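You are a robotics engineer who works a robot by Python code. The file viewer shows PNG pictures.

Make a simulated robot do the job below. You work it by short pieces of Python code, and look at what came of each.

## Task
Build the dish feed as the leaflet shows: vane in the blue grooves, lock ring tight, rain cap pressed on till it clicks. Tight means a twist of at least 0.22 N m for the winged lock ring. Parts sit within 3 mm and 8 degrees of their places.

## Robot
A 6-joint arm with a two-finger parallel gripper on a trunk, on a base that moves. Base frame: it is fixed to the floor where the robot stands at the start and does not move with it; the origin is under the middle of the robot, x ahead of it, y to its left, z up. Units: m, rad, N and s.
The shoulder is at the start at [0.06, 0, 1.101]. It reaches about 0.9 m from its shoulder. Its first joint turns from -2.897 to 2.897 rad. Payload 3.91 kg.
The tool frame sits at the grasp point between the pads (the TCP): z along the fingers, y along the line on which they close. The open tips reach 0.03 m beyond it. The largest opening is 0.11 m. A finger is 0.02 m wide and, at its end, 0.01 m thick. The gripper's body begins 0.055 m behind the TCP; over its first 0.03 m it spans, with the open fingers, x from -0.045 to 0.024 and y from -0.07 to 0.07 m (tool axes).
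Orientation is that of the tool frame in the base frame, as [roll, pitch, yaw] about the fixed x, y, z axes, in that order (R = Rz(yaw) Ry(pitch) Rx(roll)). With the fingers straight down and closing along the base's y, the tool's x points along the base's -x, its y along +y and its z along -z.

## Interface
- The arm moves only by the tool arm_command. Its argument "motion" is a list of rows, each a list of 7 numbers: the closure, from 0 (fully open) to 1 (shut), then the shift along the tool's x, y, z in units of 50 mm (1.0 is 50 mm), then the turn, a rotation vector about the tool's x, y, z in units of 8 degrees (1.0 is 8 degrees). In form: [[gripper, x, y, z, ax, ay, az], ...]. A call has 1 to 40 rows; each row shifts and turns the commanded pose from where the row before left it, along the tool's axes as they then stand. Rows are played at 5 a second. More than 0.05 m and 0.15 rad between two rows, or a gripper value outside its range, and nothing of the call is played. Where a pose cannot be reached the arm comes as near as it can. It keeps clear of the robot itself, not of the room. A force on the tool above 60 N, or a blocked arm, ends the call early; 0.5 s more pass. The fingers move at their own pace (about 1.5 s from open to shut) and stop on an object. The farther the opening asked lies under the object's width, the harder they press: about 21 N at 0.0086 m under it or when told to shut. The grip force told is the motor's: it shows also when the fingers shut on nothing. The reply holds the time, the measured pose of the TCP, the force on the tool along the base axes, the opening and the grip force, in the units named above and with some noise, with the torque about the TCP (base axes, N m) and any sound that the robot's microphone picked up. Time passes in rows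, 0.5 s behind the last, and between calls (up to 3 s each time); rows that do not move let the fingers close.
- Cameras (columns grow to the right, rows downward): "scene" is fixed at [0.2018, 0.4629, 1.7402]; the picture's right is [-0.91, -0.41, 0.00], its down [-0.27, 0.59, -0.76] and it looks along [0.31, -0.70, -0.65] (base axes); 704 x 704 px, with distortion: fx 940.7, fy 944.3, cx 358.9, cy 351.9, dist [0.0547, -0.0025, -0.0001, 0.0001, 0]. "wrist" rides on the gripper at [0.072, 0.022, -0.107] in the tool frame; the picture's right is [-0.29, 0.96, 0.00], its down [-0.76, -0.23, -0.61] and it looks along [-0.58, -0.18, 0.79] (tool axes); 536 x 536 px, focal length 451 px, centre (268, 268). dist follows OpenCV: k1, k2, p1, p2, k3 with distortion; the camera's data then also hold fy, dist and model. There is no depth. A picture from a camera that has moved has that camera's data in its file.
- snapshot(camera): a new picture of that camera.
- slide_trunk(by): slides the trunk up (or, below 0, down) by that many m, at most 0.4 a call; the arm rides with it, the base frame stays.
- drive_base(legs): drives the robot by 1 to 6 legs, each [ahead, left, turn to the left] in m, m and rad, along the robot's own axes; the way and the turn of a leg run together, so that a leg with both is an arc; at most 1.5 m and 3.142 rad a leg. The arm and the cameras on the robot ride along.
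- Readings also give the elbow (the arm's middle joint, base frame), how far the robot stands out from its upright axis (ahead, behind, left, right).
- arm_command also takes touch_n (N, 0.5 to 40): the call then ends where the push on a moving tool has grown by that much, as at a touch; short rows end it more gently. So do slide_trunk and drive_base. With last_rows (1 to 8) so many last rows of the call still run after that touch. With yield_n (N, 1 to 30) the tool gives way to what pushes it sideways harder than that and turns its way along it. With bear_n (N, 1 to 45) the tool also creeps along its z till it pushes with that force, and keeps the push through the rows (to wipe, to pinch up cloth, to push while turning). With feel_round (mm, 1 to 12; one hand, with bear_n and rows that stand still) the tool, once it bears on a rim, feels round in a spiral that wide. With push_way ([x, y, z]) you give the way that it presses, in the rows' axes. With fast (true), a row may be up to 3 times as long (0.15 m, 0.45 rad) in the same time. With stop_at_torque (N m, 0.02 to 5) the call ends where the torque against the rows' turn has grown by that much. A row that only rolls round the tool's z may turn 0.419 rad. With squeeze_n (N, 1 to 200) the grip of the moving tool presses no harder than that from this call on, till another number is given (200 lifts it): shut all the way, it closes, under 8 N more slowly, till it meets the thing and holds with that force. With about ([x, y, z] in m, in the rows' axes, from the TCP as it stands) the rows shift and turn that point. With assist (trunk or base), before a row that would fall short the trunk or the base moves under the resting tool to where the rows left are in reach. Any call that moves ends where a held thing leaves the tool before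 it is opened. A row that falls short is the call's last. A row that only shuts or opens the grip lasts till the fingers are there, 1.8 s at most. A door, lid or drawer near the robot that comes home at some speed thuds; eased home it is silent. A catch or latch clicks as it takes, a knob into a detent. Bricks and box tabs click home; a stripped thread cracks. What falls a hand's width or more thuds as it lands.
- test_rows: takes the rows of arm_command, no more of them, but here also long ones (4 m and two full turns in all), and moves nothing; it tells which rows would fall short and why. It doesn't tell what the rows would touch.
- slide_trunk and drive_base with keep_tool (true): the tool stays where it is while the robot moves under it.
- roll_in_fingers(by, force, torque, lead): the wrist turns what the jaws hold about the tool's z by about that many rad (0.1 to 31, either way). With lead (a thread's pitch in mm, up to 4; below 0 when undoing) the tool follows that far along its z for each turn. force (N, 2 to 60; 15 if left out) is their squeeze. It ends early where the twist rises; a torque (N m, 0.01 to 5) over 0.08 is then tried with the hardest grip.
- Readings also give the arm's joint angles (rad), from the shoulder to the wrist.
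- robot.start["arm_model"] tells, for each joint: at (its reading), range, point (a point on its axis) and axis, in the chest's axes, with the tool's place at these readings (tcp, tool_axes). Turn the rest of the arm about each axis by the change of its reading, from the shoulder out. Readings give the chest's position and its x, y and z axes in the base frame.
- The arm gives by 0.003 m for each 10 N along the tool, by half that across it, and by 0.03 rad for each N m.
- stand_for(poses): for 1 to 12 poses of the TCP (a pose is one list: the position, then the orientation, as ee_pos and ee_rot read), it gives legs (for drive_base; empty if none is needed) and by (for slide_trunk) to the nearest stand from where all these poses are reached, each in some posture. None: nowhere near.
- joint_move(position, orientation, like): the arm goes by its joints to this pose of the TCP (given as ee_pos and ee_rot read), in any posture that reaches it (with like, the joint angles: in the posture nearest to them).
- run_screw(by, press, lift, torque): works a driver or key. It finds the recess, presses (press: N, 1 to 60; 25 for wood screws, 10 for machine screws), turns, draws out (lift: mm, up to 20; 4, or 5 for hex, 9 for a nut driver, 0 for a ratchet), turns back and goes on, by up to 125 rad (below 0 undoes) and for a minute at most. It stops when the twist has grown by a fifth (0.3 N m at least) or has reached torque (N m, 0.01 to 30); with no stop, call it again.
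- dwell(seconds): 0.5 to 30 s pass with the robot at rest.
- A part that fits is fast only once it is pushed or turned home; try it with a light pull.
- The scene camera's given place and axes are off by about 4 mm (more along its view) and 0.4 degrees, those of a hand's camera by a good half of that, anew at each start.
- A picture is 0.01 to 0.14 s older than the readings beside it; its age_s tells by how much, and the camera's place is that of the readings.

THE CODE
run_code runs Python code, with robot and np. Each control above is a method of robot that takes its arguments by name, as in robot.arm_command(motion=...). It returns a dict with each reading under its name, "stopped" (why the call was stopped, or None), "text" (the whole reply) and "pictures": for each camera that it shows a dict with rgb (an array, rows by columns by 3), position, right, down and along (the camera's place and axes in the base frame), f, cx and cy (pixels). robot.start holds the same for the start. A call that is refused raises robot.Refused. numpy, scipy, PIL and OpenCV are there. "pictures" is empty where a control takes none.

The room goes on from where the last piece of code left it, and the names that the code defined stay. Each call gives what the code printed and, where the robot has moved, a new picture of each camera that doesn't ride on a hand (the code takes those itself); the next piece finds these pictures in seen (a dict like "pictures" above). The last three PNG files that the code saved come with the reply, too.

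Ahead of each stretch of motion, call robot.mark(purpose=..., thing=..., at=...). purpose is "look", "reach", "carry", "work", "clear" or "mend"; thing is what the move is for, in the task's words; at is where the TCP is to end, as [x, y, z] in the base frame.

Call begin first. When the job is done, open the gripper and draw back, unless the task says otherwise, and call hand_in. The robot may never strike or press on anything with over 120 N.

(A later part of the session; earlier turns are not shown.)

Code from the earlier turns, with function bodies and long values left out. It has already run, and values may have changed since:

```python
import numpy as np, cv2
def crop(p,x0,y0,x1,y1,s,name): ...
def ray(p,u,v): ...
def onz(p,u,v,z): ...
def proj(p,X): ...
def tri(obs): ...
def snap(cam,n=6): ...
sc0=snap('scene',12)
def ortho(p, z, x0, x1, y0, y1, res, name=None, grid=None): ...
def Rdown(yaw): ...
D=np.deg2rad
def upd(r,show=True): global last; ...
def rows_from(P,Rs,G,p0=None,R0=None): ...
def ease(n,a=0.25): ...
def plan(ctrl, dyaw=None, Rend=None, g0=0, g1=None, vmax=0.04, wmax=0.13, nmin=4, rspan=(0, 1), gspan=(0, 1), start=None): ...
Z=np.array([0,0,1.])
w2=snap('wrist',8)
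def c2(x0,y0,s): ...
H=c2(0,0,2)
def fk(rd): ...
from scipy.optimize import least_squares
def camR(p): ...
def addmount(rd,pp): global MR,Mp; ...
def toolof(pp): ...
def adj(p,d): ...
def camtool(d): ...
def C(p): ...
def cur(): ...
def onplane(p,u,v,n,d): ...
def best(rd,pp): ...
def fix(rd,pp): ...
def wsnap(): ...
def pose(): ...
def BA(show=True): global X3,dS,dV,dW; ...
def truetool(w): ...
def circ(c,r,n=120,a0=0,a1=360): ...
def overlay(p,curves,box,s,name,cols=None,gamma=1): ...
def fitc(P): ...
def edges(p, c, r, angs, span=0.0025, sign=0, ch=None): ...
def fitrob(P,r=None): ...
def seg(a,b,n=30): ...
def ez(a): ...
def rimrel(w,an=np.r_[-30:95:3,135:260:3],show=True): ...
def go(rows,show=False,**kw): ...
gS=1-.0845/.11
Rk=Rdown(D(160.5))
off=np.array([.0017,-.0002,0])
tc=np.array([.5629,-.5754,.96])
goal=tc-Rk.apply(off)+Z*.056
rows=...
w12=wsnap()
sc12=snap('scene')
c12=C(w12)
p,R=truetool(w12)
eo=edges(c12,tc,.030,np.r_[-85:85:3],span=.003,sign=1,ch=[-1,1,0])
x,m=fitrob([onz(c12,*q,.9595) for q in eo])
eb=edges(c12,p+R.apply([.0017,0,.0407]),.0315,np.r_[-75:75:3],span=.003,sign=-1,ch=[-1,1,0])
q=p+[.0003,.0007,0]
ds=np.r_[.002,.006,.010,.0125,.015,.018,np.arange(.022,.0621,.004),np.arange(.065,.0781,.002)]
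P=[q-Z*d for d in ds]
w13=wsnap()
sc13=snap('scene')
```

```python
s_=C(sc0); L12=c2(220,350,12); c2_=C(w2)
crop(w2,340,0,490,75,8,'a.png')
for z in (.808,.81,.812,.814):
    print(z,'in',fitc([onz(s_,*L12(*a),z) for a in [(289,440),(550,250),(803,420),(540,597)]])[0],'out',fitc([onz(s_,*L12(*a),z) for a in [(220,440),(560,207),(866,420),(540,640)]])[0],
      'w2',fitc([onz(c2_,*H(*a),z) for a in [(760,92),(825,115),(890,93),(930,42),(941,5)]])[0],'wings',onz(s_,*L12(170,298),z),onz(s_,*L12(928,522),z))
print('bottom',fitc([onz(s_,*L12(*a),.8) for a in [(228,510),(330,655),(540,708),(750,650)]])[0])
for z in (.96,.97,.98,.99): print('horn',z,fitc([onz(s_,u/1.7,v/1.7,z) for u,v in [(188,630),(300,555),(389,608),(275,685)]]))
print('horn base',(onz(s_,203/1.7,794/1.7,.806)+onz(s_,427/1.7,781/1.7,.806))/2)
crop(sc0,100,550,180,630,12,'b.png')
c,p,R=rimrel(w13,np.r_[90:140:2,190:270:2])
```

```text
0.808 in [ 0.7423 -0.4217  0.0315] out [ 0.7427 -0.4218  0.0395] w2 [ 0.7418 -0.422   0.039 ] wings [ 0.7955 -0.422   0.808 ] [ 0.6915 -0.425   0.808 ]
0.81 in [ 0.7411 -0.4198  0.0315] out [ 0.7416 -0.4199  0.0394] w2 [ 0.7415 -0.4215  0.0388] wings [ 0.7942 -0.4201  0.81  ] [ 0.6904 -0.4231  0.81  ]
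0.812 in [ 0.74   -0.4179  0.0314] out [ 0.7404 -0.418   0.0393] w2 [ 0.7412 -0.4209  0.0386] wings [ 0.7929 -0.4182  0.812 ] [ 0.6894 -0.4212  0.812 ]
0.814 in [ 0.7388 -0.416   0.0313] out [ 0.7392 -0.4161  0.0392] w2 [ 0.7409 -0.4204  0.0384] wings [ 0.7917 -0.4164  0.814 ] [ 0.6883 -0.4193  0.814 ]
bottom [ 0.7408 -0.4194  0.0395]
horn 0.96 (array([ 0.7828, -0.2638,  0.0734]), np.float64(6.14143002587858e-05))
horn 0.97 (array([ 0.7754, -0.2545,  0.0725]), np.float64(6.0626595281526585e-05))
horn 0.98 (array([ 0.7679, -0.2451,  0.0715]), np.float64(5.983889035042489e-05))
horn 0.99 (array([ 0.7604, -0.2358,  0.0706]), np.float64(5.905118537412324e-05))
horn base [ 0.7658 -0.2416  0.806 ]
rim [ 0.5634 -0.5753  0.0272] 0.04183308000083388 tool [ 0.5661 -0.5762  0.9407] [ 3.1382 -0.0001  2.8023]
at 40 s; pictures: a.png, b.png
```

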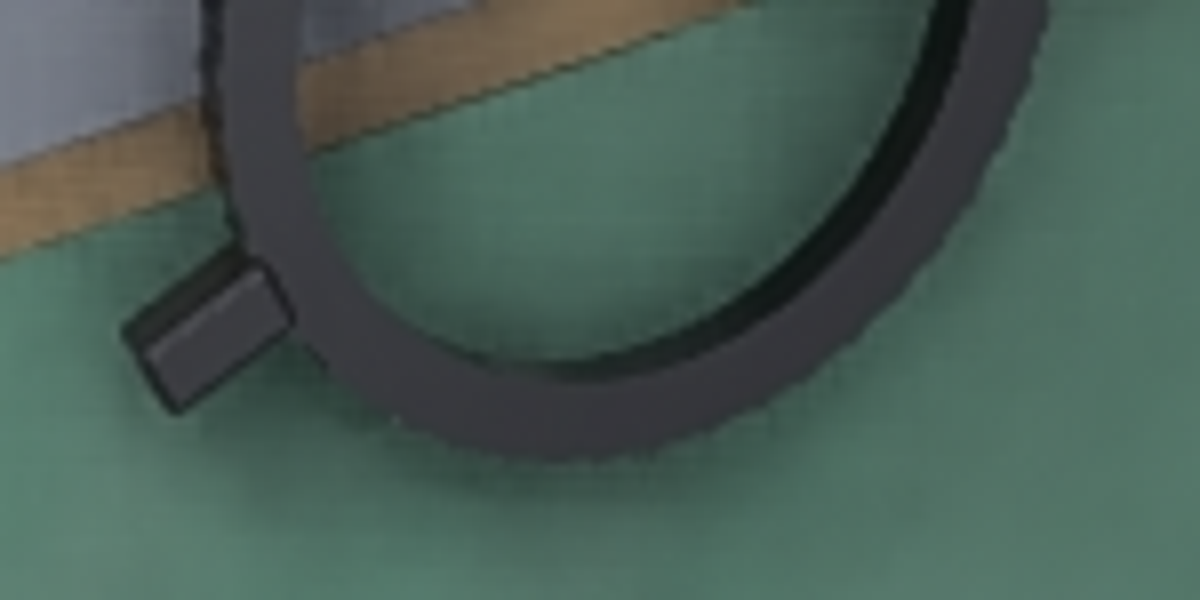

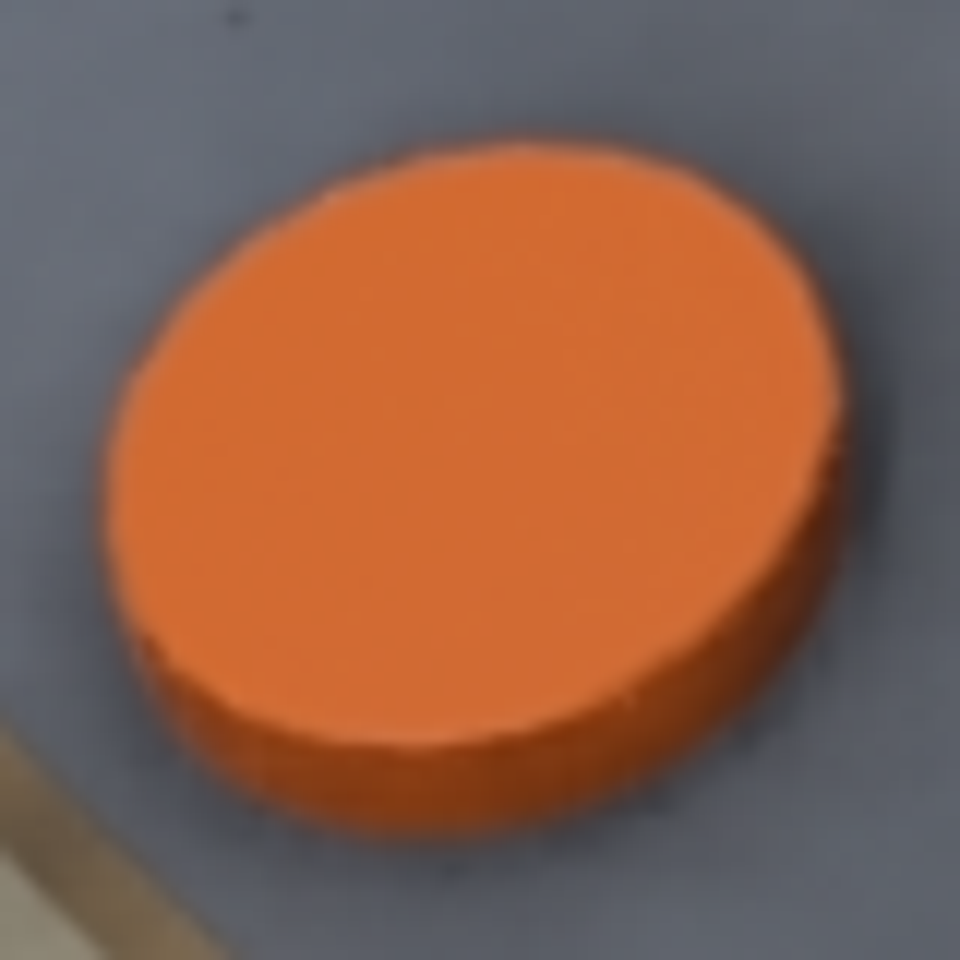

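```python
p,R=pose()
robot.mark(purpose='clear',thing='scalar ring',at=[float(p[0]),float(p[1]),1.008])
r=go([[gS,0,0,0,0,0,0]]+plan([p+Z*.067],g0=gS,vmax=.025))
w14=wsnap(); crop(w14,0,0,536,536,2,'b.png')
assert r['stopped'] is None and r['opening']>.083
lc=np.array([.7415,-.4205,.81]); gL=1-.094/.11
robot.mark(purpose='reach',thing='lock ring',at=[.7415,-.4205,.832])
rows=plan([[.62,-.54,1.04],[.73,-.45,1.02],[.7415,-.4215,.92],[.7415,-.4205,.868]],Rend=Rdown(D(181.6)),g0=gS,g1=gL,vmax=.035)
print(np.c_[np.linalg.norm(plan.P[:,:2]-tc[:2],axis=1),plan.P[:,2]].T)
r=go(rows,True)
w15=wsnap(); crop(w15,0,0,536,536,2,'a.png')
```

```text
{'clock': 42.0, 'ee_pos': [0.5631, -0.5751, 1.0094], 'ee_rot': [-3.139, 0.003, 2.802], 'force': [0.5, -0.4, -0.1], 'ft_torque': [-0.01, 0.03, 0.01], 'opening': 0.0842, 'grasp_force': 0.0, 'stopped': None} []
[[0.0091 0.0312 0.0625 0.0948 0.1263 0.156  0.1828 0.2054 0.2223 0.2326
  0.2361 0.2364]
 [1.0122 1.0182 1.0209 1.0183 1.0105 0.9975 0.9793 0.9561 0.9286 0.8991
  0.8764 0.868 ]]
clock: 45.3
ee_pos: [0.7428, -0.4221, 0.8672]
ee_rot: [-3.14, -0.001, -3.116]
force: [1.0, 0.1, -0.7]
ft_torque: [0.02, 0.03, 0.0]
opening: 0.0931
grasp_force: 0.1
joint angles: [-0.204, 0.871, 0.0, 1.628, -0.002, 0.644, -0.166]
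elbow: [0.5675, -0.3952, 1.3593]
joints allow a turn about the tool's z of: [3.142, -2.793]
trunk travel left (down, up): [-0.541, 0.049]
robot x, y, heading: [0.2556, -0.342, -0.346]
stands out: [0.542, 0.296, 0.296, 0.296]
chest position: [0.2538, -0.341, 1.101]
chest axes: [[0.9412, -0.3379, -0.0009], [0.3379, 0.9412, -0.0007], [0.0011, 0.0003, 1.0]]
at 45 s; pictures: scene, b.png, a.png
```

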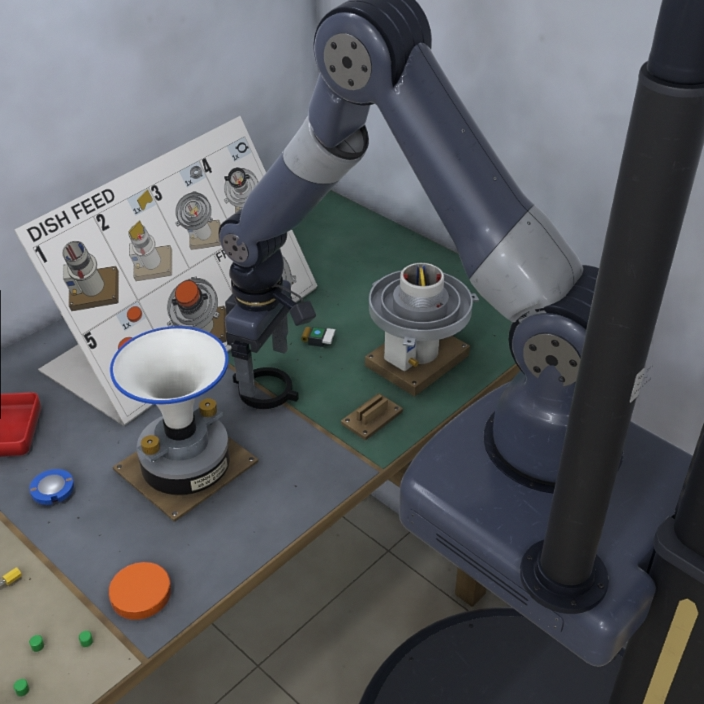

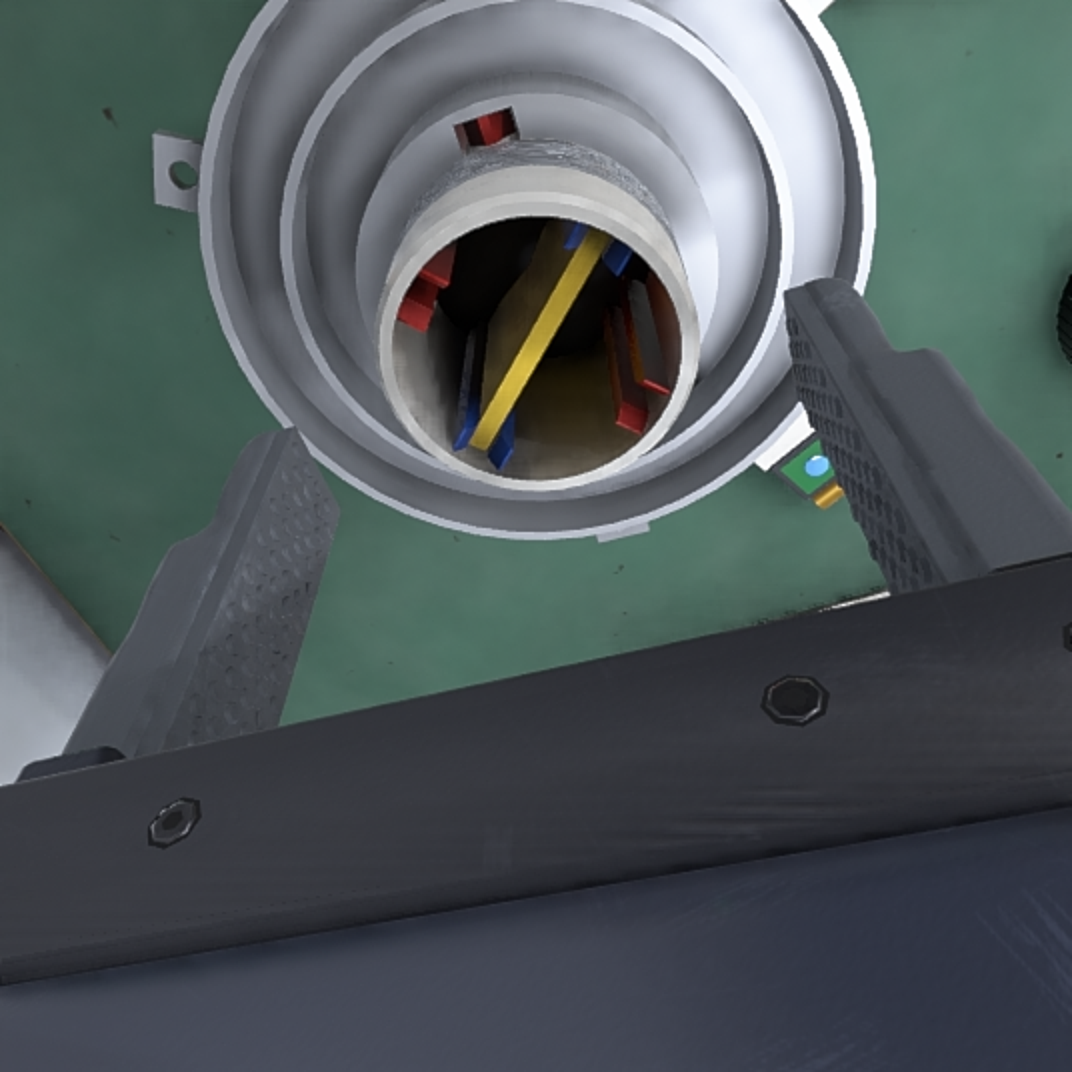

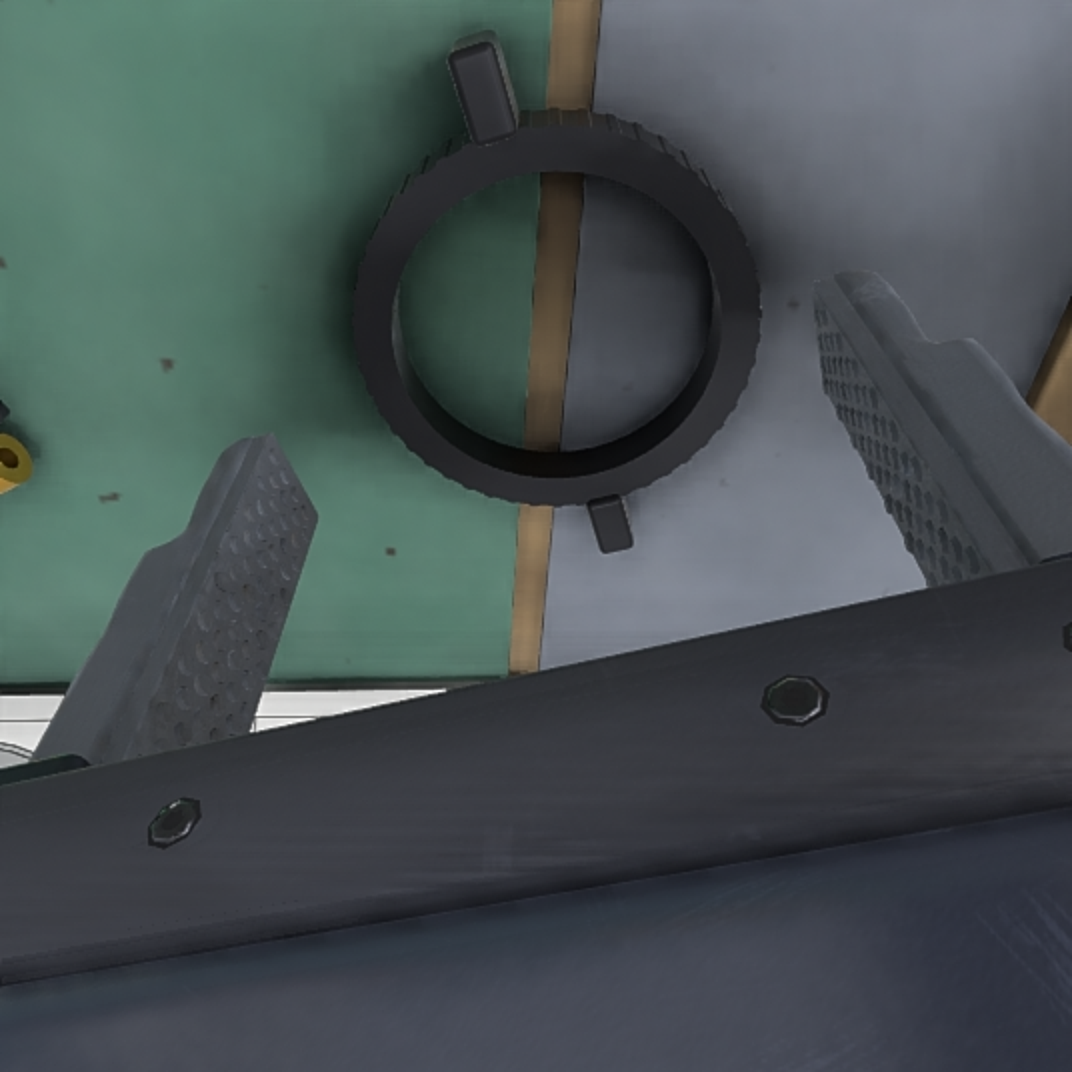

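```python
c15=C(w15)
print(tri([(c15,*H(391,551)),(C(w2),*H(1002,42))]),tri([(c15,*H(167,364)),(C(w2),*H(888,190))]),tri([(c15,*H(109,497)),(C(w2),*H(974,208))]))
eo=edges(c15,lc,.039,np.r_[15:115:2,-85:-15:2],sign=1); print(fitrob([onz(c15,*q,.81) for q in eo]))
ei=edges(c15,lc,.0315,np.r_[125:270:2],sign=-1); print(fitrob([onz(c15,*q,.81) for q in ei]))
eb=edges(c15,lc-Z*.01,.0315,np.r_[-50:90:2],sign=-1); print(fitrob([onz(c15,*q,.80) for q in eb]))
x=fitrob([onz(c15,*q,.81) for q in ei]+[onz(c15,*q,.80) for q in eb]);print(x)
lc=np.r_[x[0][:2],.81]
p,R=truetool(w15); print(p,R.as_euler('xyz'))
_=rimrel(w14,np.r_[0:360:4])
```

```text
(array([ 0.7901, -0.4734,  0.8001]), [array([-0.2,  0.1]), array([-0.1, -0.1])]) (array([ 0.7302, -0.5008,  0.8006]), [array([-0.1,  0. ]), array([-0. , -0.1])]) (array([ 0.7578, -0.5314,  0.7998]), [array([0.3, 0. ]), array([-0. ,  0.2])])
(array([ 0.7424, -0.4193,  0.0395]), np.float64(0.11654444772895081))
(array([ 0.7424, -0.4197,  0.0317]), np.float64(0.1364923040345148))
(array([ 0.7423, -0.4193,  0.0318]), np.float64(0.05417659197638064))
(array([ 0.7423, -0.4194,  0.0319]), np.float64(0.12953198774804525))
[ 0.7424 -0.422   0.8664] [-3.1402 -0.002  -3.1155]
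rim [ 0.5631 -0.5753  0.0273] 0.04022827395368245 tool [ 0.5637 -0.5743  1.009 ] [-3.1401  0.0027  2.8025]
at 45 s; pictures: none, as the robot has not moved
```

```python
rows=plan([[lc[0],lc[1],.85],[lc[0],lc[1],.832]],Rend=Rdown(D(181.6)),g0=gL,g1=1-.088/.11,vmax=.012,start=(p,R))
r=go(rows,touch_n=5)
w16=wsnap(); c16=C(w16); p,R=truetool(w16)
def lockfit(c,cc,yaw):
    ei=edges(c,cc,.0317,yaw+np.r_[-55:88:2],sign=0); eb=edges(c,cc-Z*.01,.0317,yaw+np.r_[130:268:2],sign=-1)
    x=fitrob([onz(c,*q,cc[2]) for q in ei]+[onz(c,*q,cc[2]-.01) for q in eb]); return np.r_[x[0][:2],cc[2]],x
cc,x=lockfit(c16,lc,181.6); print(x,p,R.inv().apply(cc-p))
if r['stopped'] is None and p[2]<.8335 and abs(R.inv().apply(cc-p)[0])<.0016:
    r=go([[1,0,0,0,0,0,0]])
    w16=wsnap(); c16=C(w16); p,R=truetool(w16); cc,x=lockfit(c16,lc,181.6); print(x,p,R.inv().apply(cc-p))
crop(w16,0,0,536,536,2,'a.png')
```

```text
{'clock': 47.1, 'ee_pos': [0.7414, -0.4197, 0.8323], 'ee_rot': [3.14, 0.005, -3.116], 'force': [0.2, -0.4, 0.6], 'ft_torque': [0.0, -0.03, -0.04], 'opening': 0.0874, 'grasp_force': 0.0, 'stopped': None} []
(array([ 0.7427, -0.4196,  0.0318]), np.float64(0.10355699388677614)) [ 0.7413 -0.4197  0.8321] [-0.0013  0.0001  0.0221]
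{'clock': 48.1, 'ee_pos': [0.7422, -0.4203, 0.8338], 'ee_rot': [3.141, 0.004, -3.107], 'force': [0.4, -0.1, 1.4], 'ft_torque': [0.02, 0.08, -0.01], 'opening': 0.0762, 'grasp_force': 20.6, 'stopped': None} []
(array([ 0.7439, -0.4212,  0.0319]), np.float64(0.0808753509689078)) [ 0.7422 -0.4207  0.8327] [-0.0017 -0.0006  0.0227]
at 48 s; pictures: scene, a.png
```

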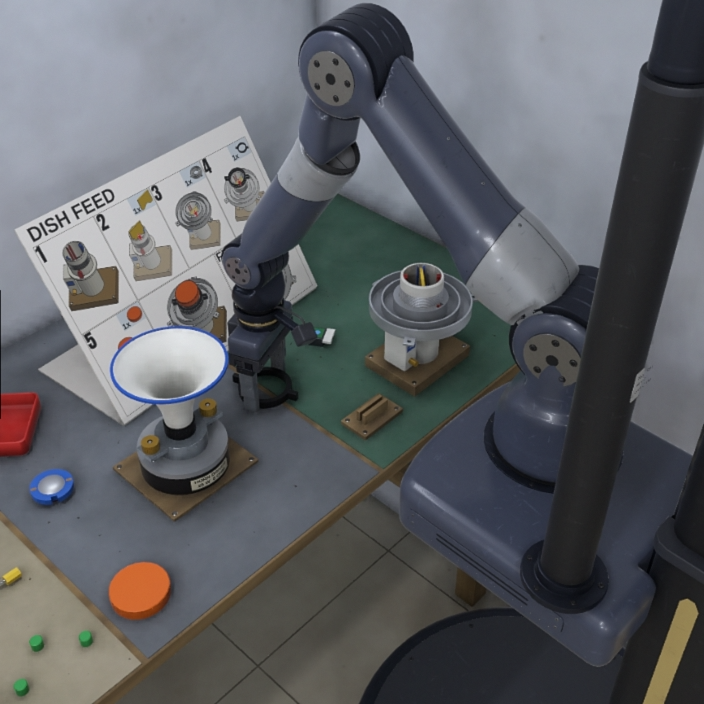

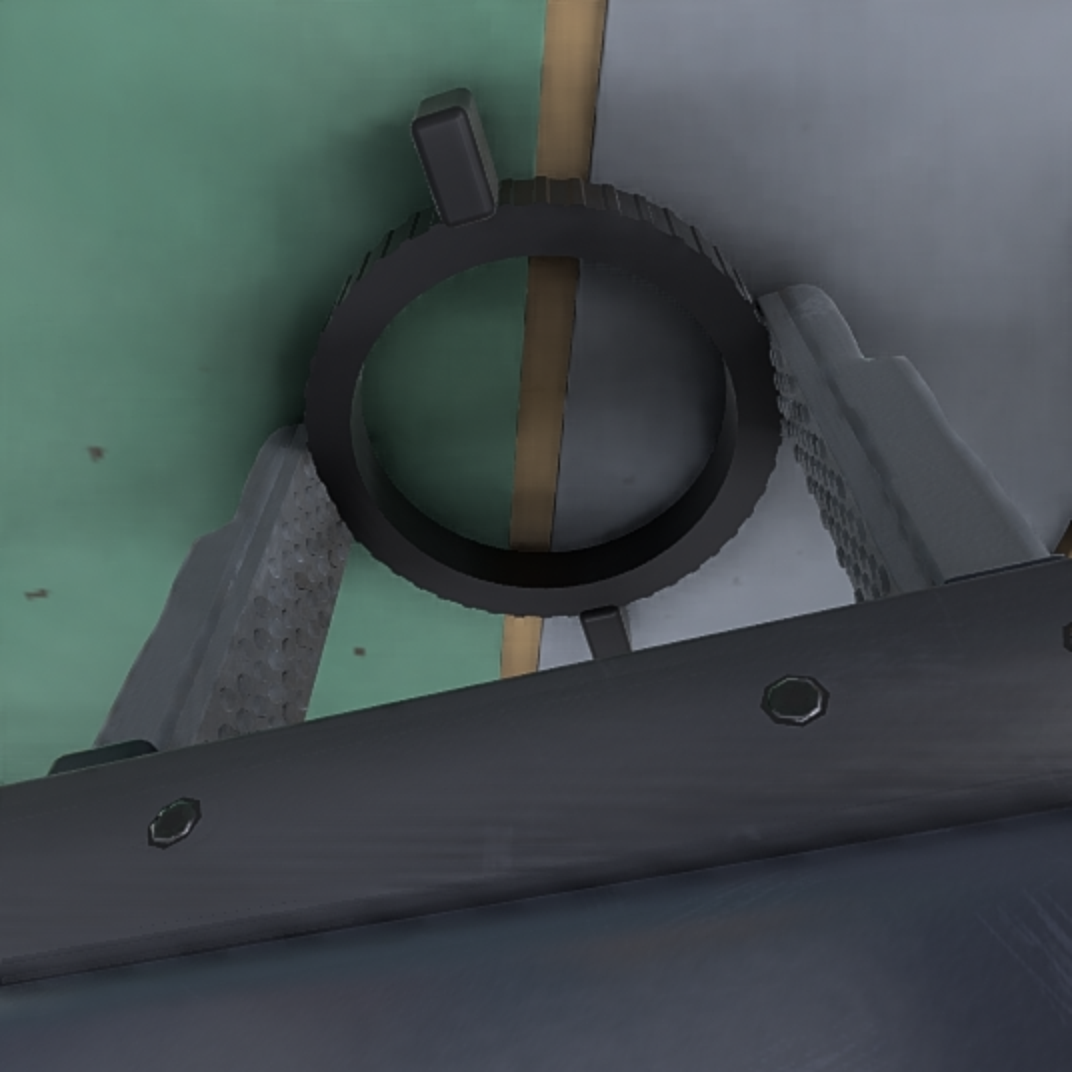

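```python
offL=np.array([-.0016,-.0005,0]); RL=Rdown(D(302))
tc=np.array([.5630,-.5753,.96])
goal=tc-RL.apply(offL)+Z*.047
robot.mark(purpose='carry',thing='lock ring',at=[float(goal[0]),float(goal[1]),.965])
rows=plan([p+Z*.10,p+[-.02,-.04,.24],goal+[.04,.03,.04],goal+Z*.025,goal],Rend=RL,dyaw=D(120),g0=1,vmax=.032,rspan=(.18,.97),start=(p,R))
dd=np.linalg.norm(plan.P[:,:2]-tc[:2],axis=1);print(np.c_[dd,plan.P[:,2]].T)
assert all((dd>.15)|(plan.P[:,2]>1.0))
t=robot.test_rows(motion=rows)['text'];print(t); assert 'every row' in t
r=go(rows,True)
w17=wsnap(); crop(w17,0,0,536,536,2,'a.png'); sc17=snap('scene'); crop(sc17,360,210,490,340,8,'b.png')
```

```text
[[0.2367 0.2365 0.236  0.2347 0.2323 0.2286 0.2235 0.2169 0.2088 0.1992
  0.1879 0.1751 0.1608 0.1453 0.1286 0.1112 0.0933 0.075  0.0567 0.0388
  0.0228 0.0101 0.0026 0.0016 0.0017]
 [0.835  0.8418 0.8526 0.8667 0.8831 0.9007 0.9183 0.9355 0.9519 0.9675
  0.982  0.9951 1.0066 1.0163 1.024  1.0298 1.0336 1.0355 1.0353 1.0331
  1.0288 1.0228 1.0155 1.0093 1.007 ]]
every row is in reach
clock: 54.2
ee_pos: [0.5628, -0.5756, 1.0052]
ee_rot: [-3.141, 0.006, -1.014]
force: [-0.6, -0.3, -0.3]
ft_torque: [0.03, 0.02, 0.02]
opening: 0.0762
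grasp_force: 21.1
joint angles: [0.361, 0.351, 0.0, 1.932, 0.005, 0.862, -2.836]
elbow: [0.3817, -0.4241, 1.4523]
joints allow a turn about the tool's z of: [5.76, -0.175]
trunk travel left (down, up): [-0.541, 0.049]
robot x, y, heading: [0.2556, -0.342, -0.348]
stands out: [0.435, 0.296, 0.296, 0.296]
chest position: [0.254, -0.3414, 1.1018]
chest axes: [[0.9412, -0.3379, -0.0004], [0.3379, 0.9412, -0.0002], [0.0004, 0.0001, 1.0]]
at 54 s; pictures: scene, a.png, b.png
```

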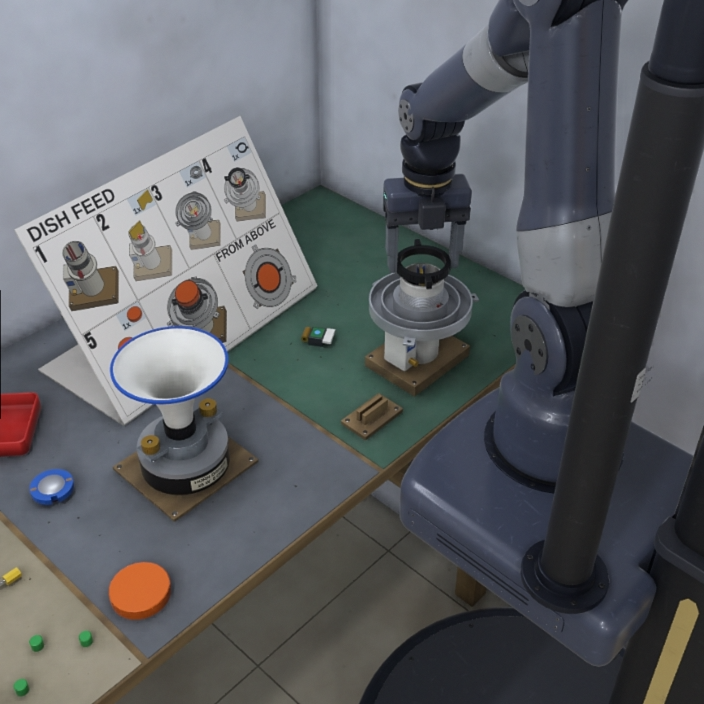

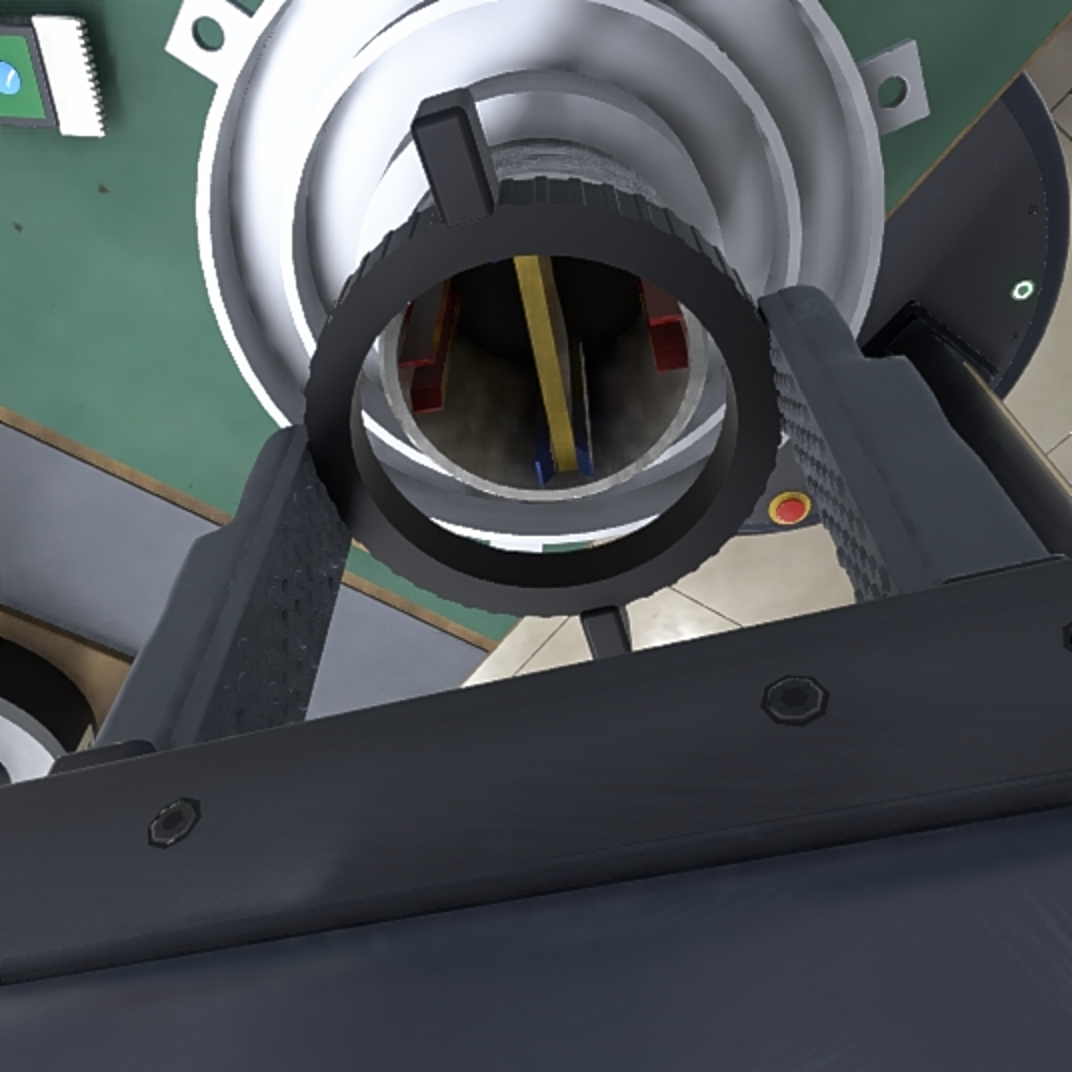

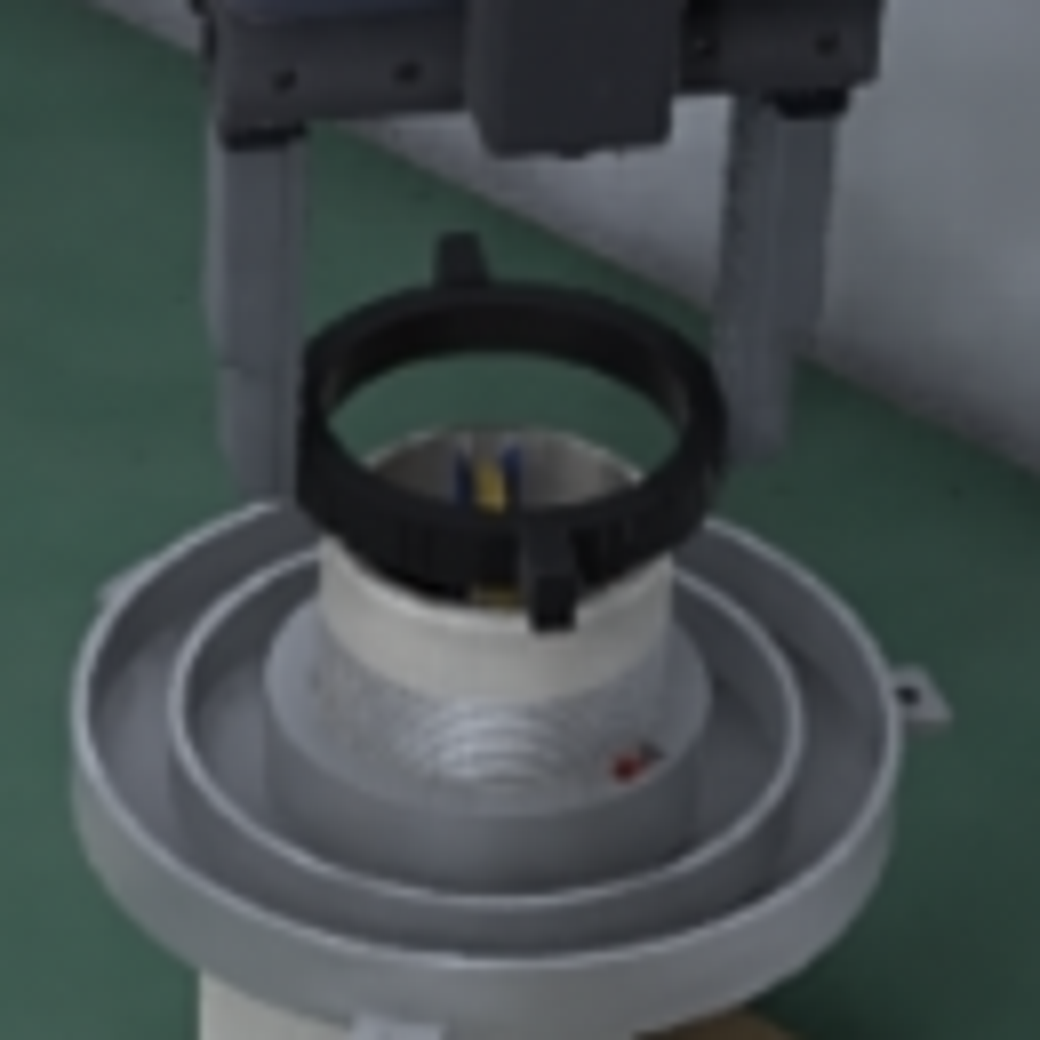

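```python
c,p,R=rimrel(w17,np.r_[20:200:3])
rb=p+R.apply(offL+[0,0,.0325]); print(rb,c-rb)
corr=(c-rb)*[1,1,0]; assert np.linalg.norm(corr)<.003
q=p+corr*.85
ds=np.r_[.002,.006,.010,.0125,.015,.018,np.arange(.021,.0481,.0025)]
P=[q-Z*d for d in ds]
r=go(rows_from(P,[R]*len(P),[1]*len(P),p,R),True,touch_n=4)
w18=wsnap(); crop(w18,0,0,536,536,2,'a.png'); sc18=snap('scene'); crop(sc18,360,220,490,350,8,'b.png')
```

```text
rim [ 0.5628 -0.575   0.0274] 0.033250254511367136 tool [ 0.5631 -0.5754  1.0057] [-3.1403  0.005  -1.015 ]
[ 0.5626 -0.5736  0.9732] [ 0.0002 -0.0014 -0.0132]
clock: 58.2
ee_pos: [0.5617, -0.5761, 0.9634]
ee_rot: [-3.139, 0.004, -1.014]
force: [2.3, 2.3, 1.0]
ft_torque: [-0.01, -0.04, -0.03]
opening: 0.0762
grasp_force: 20.9
joint angles: [0.363, 0.456, 0.0, 1.967, 0.007, 0.721, -2.84]
elbow: [0.4131, -0.4484, 1.4415]
joints allow a turn about the tool's z of: [5.76, -0.175]
trunk travel left (down, up): [-0.541, 0.049]
robot x, y, heading: [0.2556, -0.342, -0.346]
stands out: [0.435, 0.296, 0.296, 0.296]
chest position: [0.2542, -0.3412, 1.1018]
chest axes: [[0.9412, -0.3379, -0.0005], [0.3379, 0.9412, -0.0004], [0.0006, 0.0002, 1.0]]
stopped in row 17: the force on the tool changed by as much as was asked; the commanded pose now lies on the row's line, as far along as the tool got
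at 58 s; pictures: scene, a.png, b.png
```

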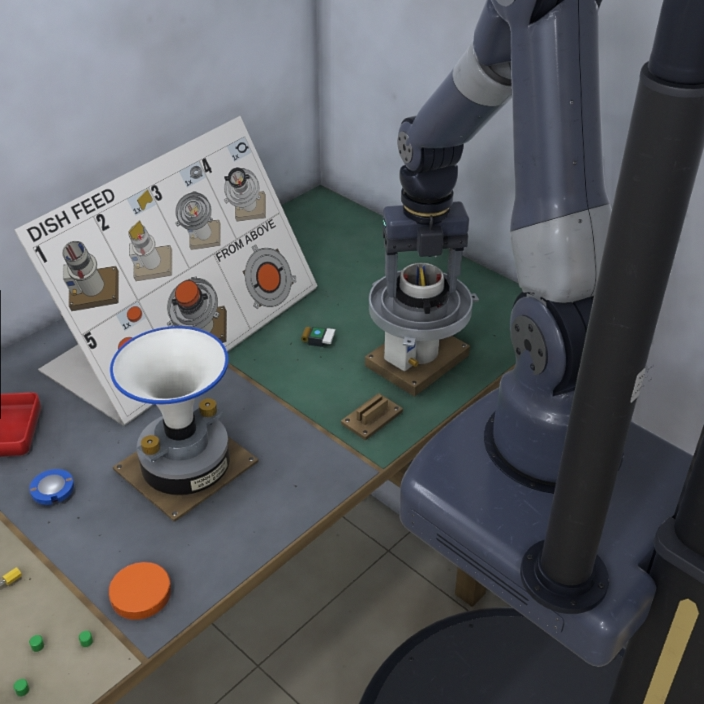

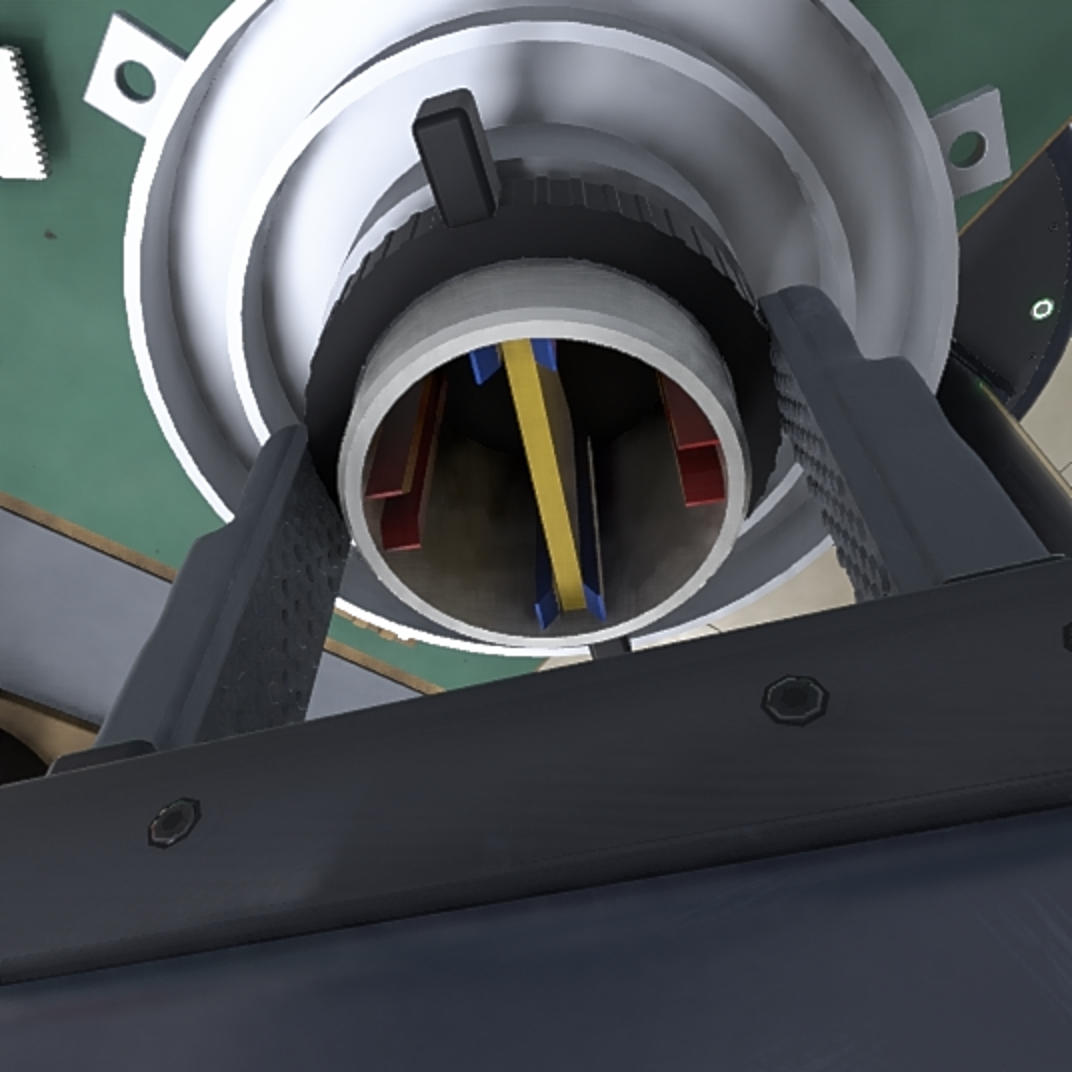

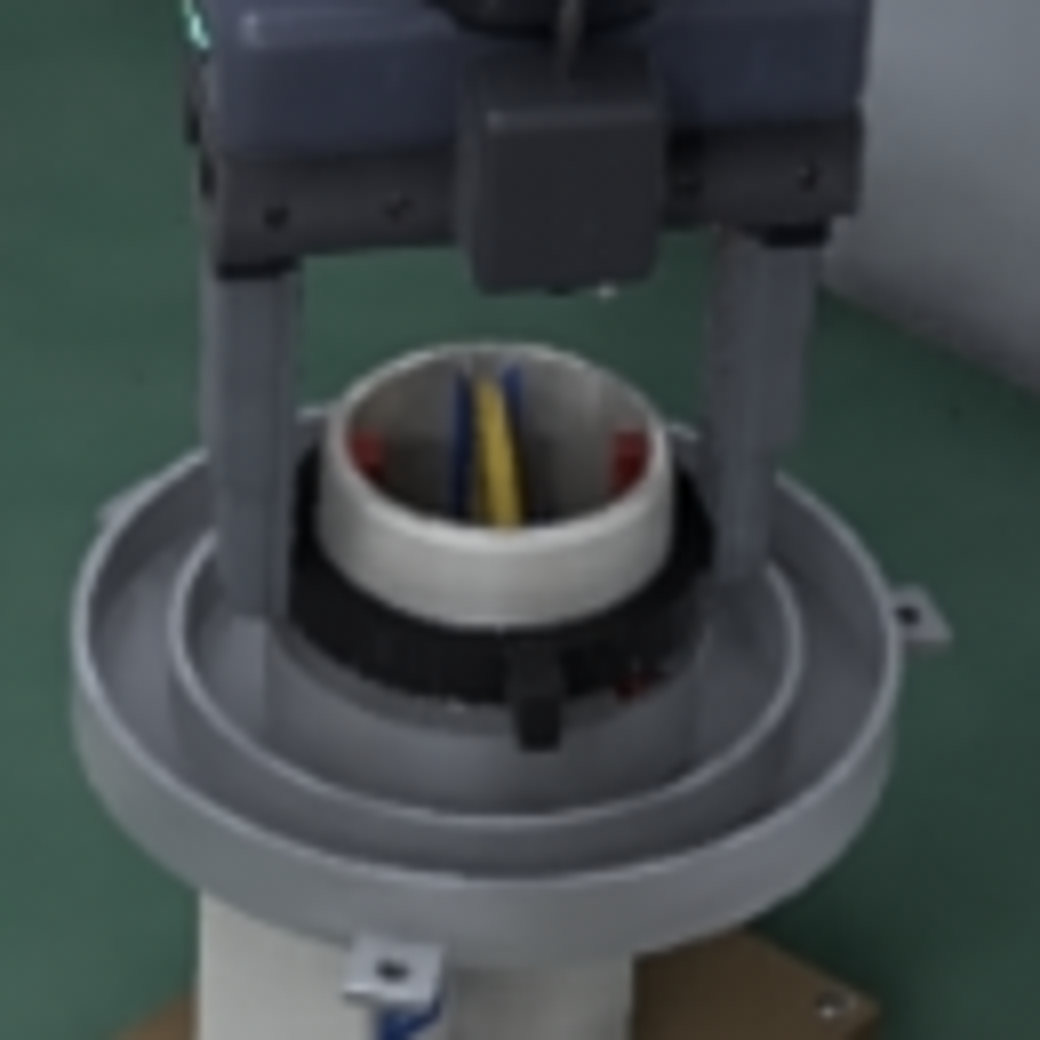

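```python
c,p,R=rimrel(w18,np.r_[0:360:4]); print(R.inv().apply(c-p))
robot.mark(purpose='work',thing='lock ring',at=[.563,-.5753,.957])
d0=R.inv().apply([.0004,.0004,0])/.05
def turnrows(angs,first=(0,0)):
    rows=[[1,0,0,0,0,0,float(a/D(8))] for a in angs]; rows[0][1]=float(first[0]);rows[0][2]=float(first[1]); return rows
r=go(turnrows([.05,.1]+[.145]*28,d0),True,bear_n=4,stop_at_torque=.25,about=[-.0015,-.0004,0])
w19=wsnap(); crop(w19,0,0,536,536,2,'a.png'); sc19=snap('scene'); crop(sc19,360,220,490,350,8,'b.png')
c,p,R=rimrel(w19,np.r_[0:360:4]); print(R.inv().apply(c-p))
```

```text
rim [ 0.5621 -0.5752  0.0272] 0.0305218047528151 tool [ 0.5624 -0.5761  0.963 ] [-3.1395  0.0044 -1.014 ]
[-0.0009 -0.0002  0.0031]
clock: 64.6
ee_pos: [0.5631, -0.576, 0.9617]
ee_rot: [-3.139, 0.005, 1.062]
force: [2.7, -1.2, 2.8]
ft_torque: [0.0, 0.28, 0.02]
opening: 0.0762
grasp_force: 20.8
joint angles: [0.354, 0.459, 0.0, 1.97, -0.005, 0.716, 1.384]
elbow: [0.4133, -0.4499, 1.4414]
joints allow a turn about the tool's z of: [1.571, -4.363]
trunk travel left (down, up): [-0.541, 0.049]
robot x, y, heading: [0.2556, -0.342, -0.346]
stands out: [0.43, 0.296, 0.296, 0.296]
chest position: [0.254, -0.3415, 1.1018]
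chest axes: [[0.9412, -0.3378, -0.0005], [0.3378, 0.9412, -0.0001], [0.0005, 0.0, 1.0]]
rim [ 0.5626 -0.576   0.0272] 0.034119186820088035 tool [ 0.5632 -0.5753  0.9616] [-3.1381  0.0033  1.062 ]
[-0.0009 -0.0002  0.0016]
at 65 s; pictures: scene, a.png, b.png
```

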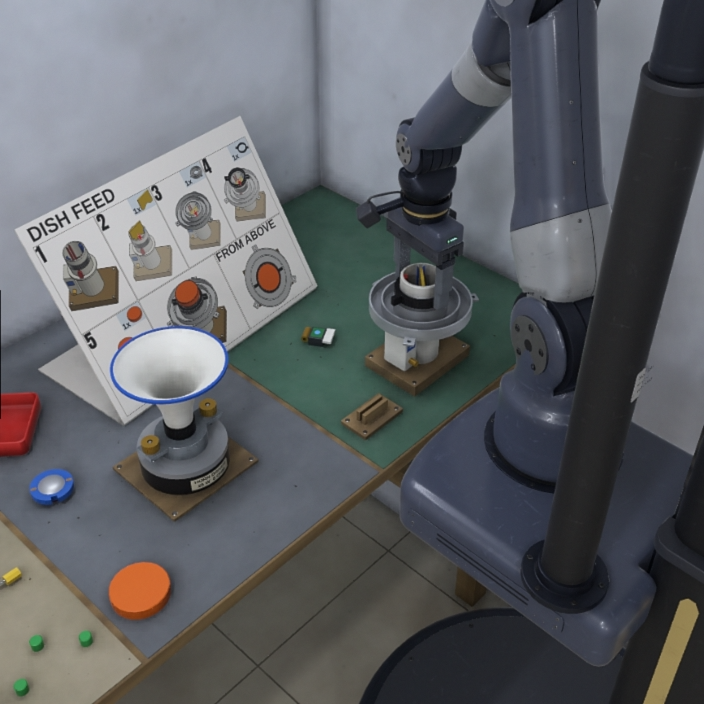

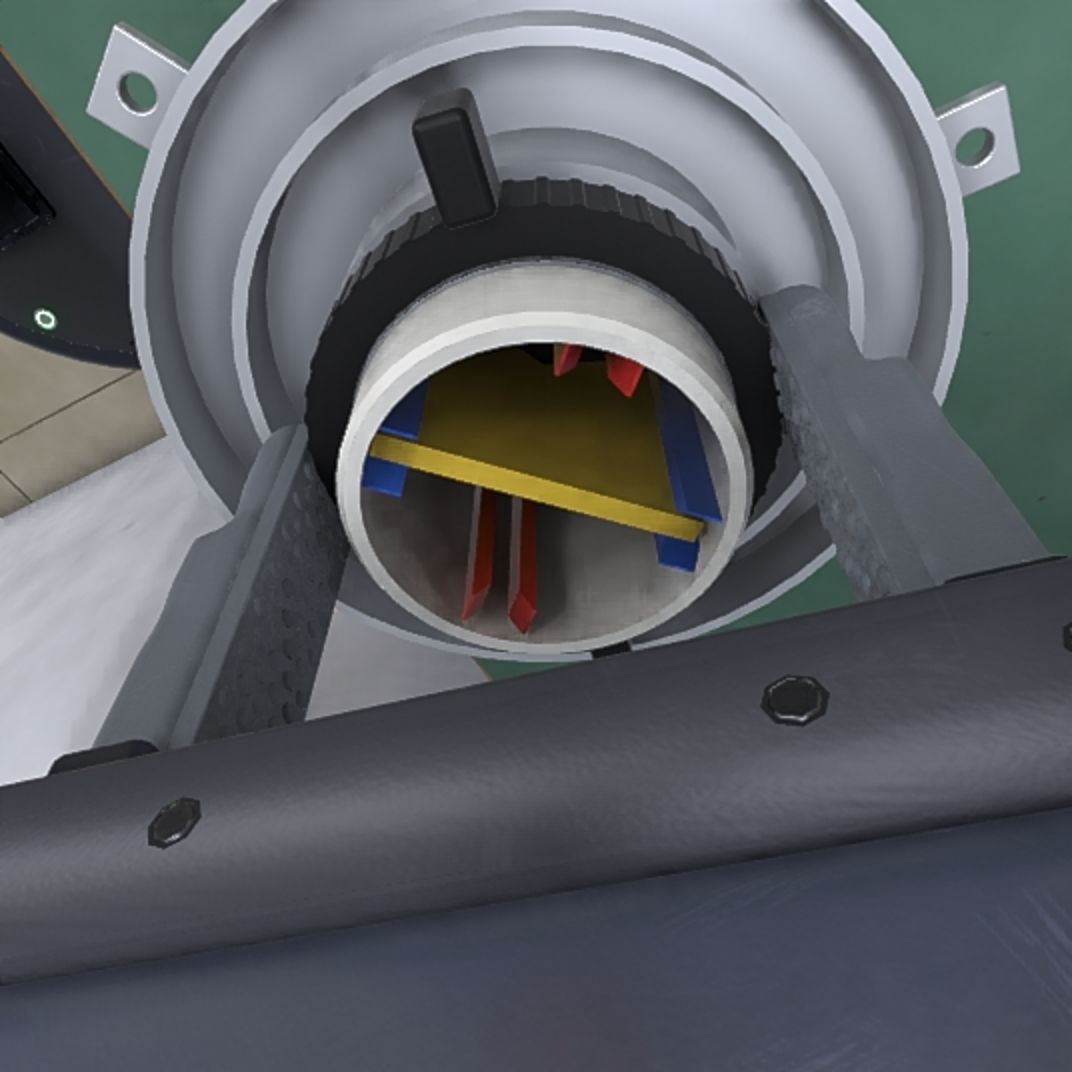

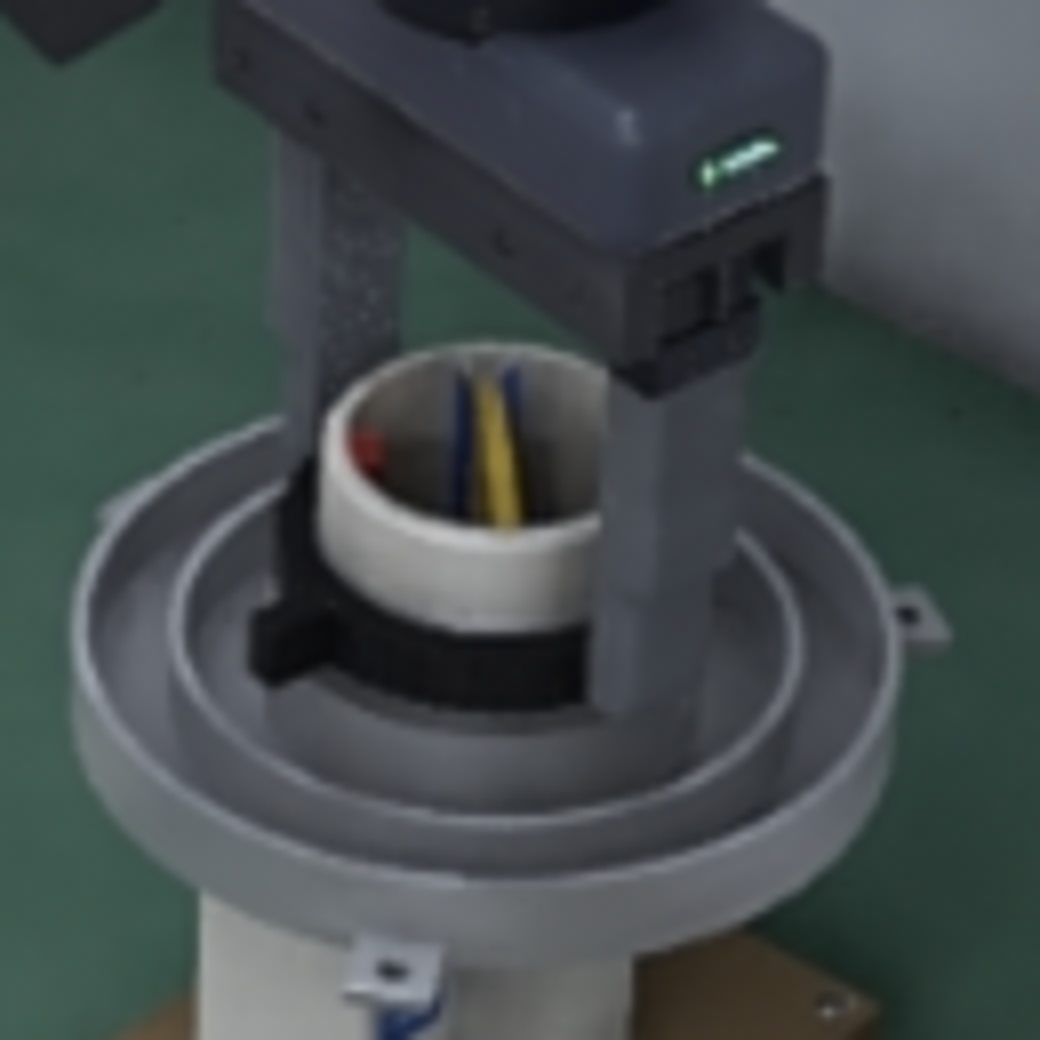

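```python
d0=R.inv().apply([.0003,-.0001,0])/.05
r=go(turnrows([.08]+[.145]*9+[.09,.045],d0),True,bear_n=4,stop_at_torque=.25,about=[-.0011,-.0003,0])
w20=wsnap(); crop(w20,0,0,536,536,2,'a.png'); sc20=snap('scene'); crop(sc20,360,220,490,350,8,'b.png')
ct=camtool(dW)
def rimtool(w,z0=.002,r=.02725):
    c=dict(ct); c['rgb']=w['rgb']
    e=edges(c,[-.001,0,z0],r,np.r_[0:360:2],sign=1,span=.002)
    rays=np.array([ray(c,*q) for q in e])
    def f(x):
        P=c['position']+rays*((x[2]-c['position'][2])/rays[:,2])[:,None]; return (np.linalg.norm(P[:,:2]-x[:2],axis=1)-r)*1e3
    return least_squares(f,[-.001,0,z0],x_scale=.001,loss='cauchy',f_scale=.1).x
for w in (w18,w19,w20): print(rimtool(w)*1e3)
```

```text
clock: 67.3
ee_pos: [0.5632, -0.576, 0.9619]
ee_rot: [-3.139, 0.005, -0.462]
force: [-1.7, 0.6, 4.2]
ft_torque: [0.02, 0.0, 0.04]
opening: 0.0762
grasp_force: 20.4
joint angles: [0.36, 0.463, 0.0, 1.967, 0.003, 0.716, 2.899]
elbow: [0.4107, -0.4496, 1.4425]
joints allow a turn about the tool's z of: [0.0, -5.934]
trunk travel left (down, up): [-0.541, 0.049]
robot x, y, heading: [0.2556, -0.342, -0.348]
stands out: [0.467, 0.296, 0.296, 0.296]
chest position: [0.2538, -0.3413, 1.1019]
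chest axes: [[0.9412, -0.3379, -0.0002], [0.3379, 0.9412, -0.0002], [0.0003, 0.0001, 1.0]]
[-0.9949 -0.2348  3.2505]
[-0.9745 -0.2228  1.8174]
[-0.9942 -0.2215  1.3509]
at 67 s; pictures: scene, a.png, b.png
```

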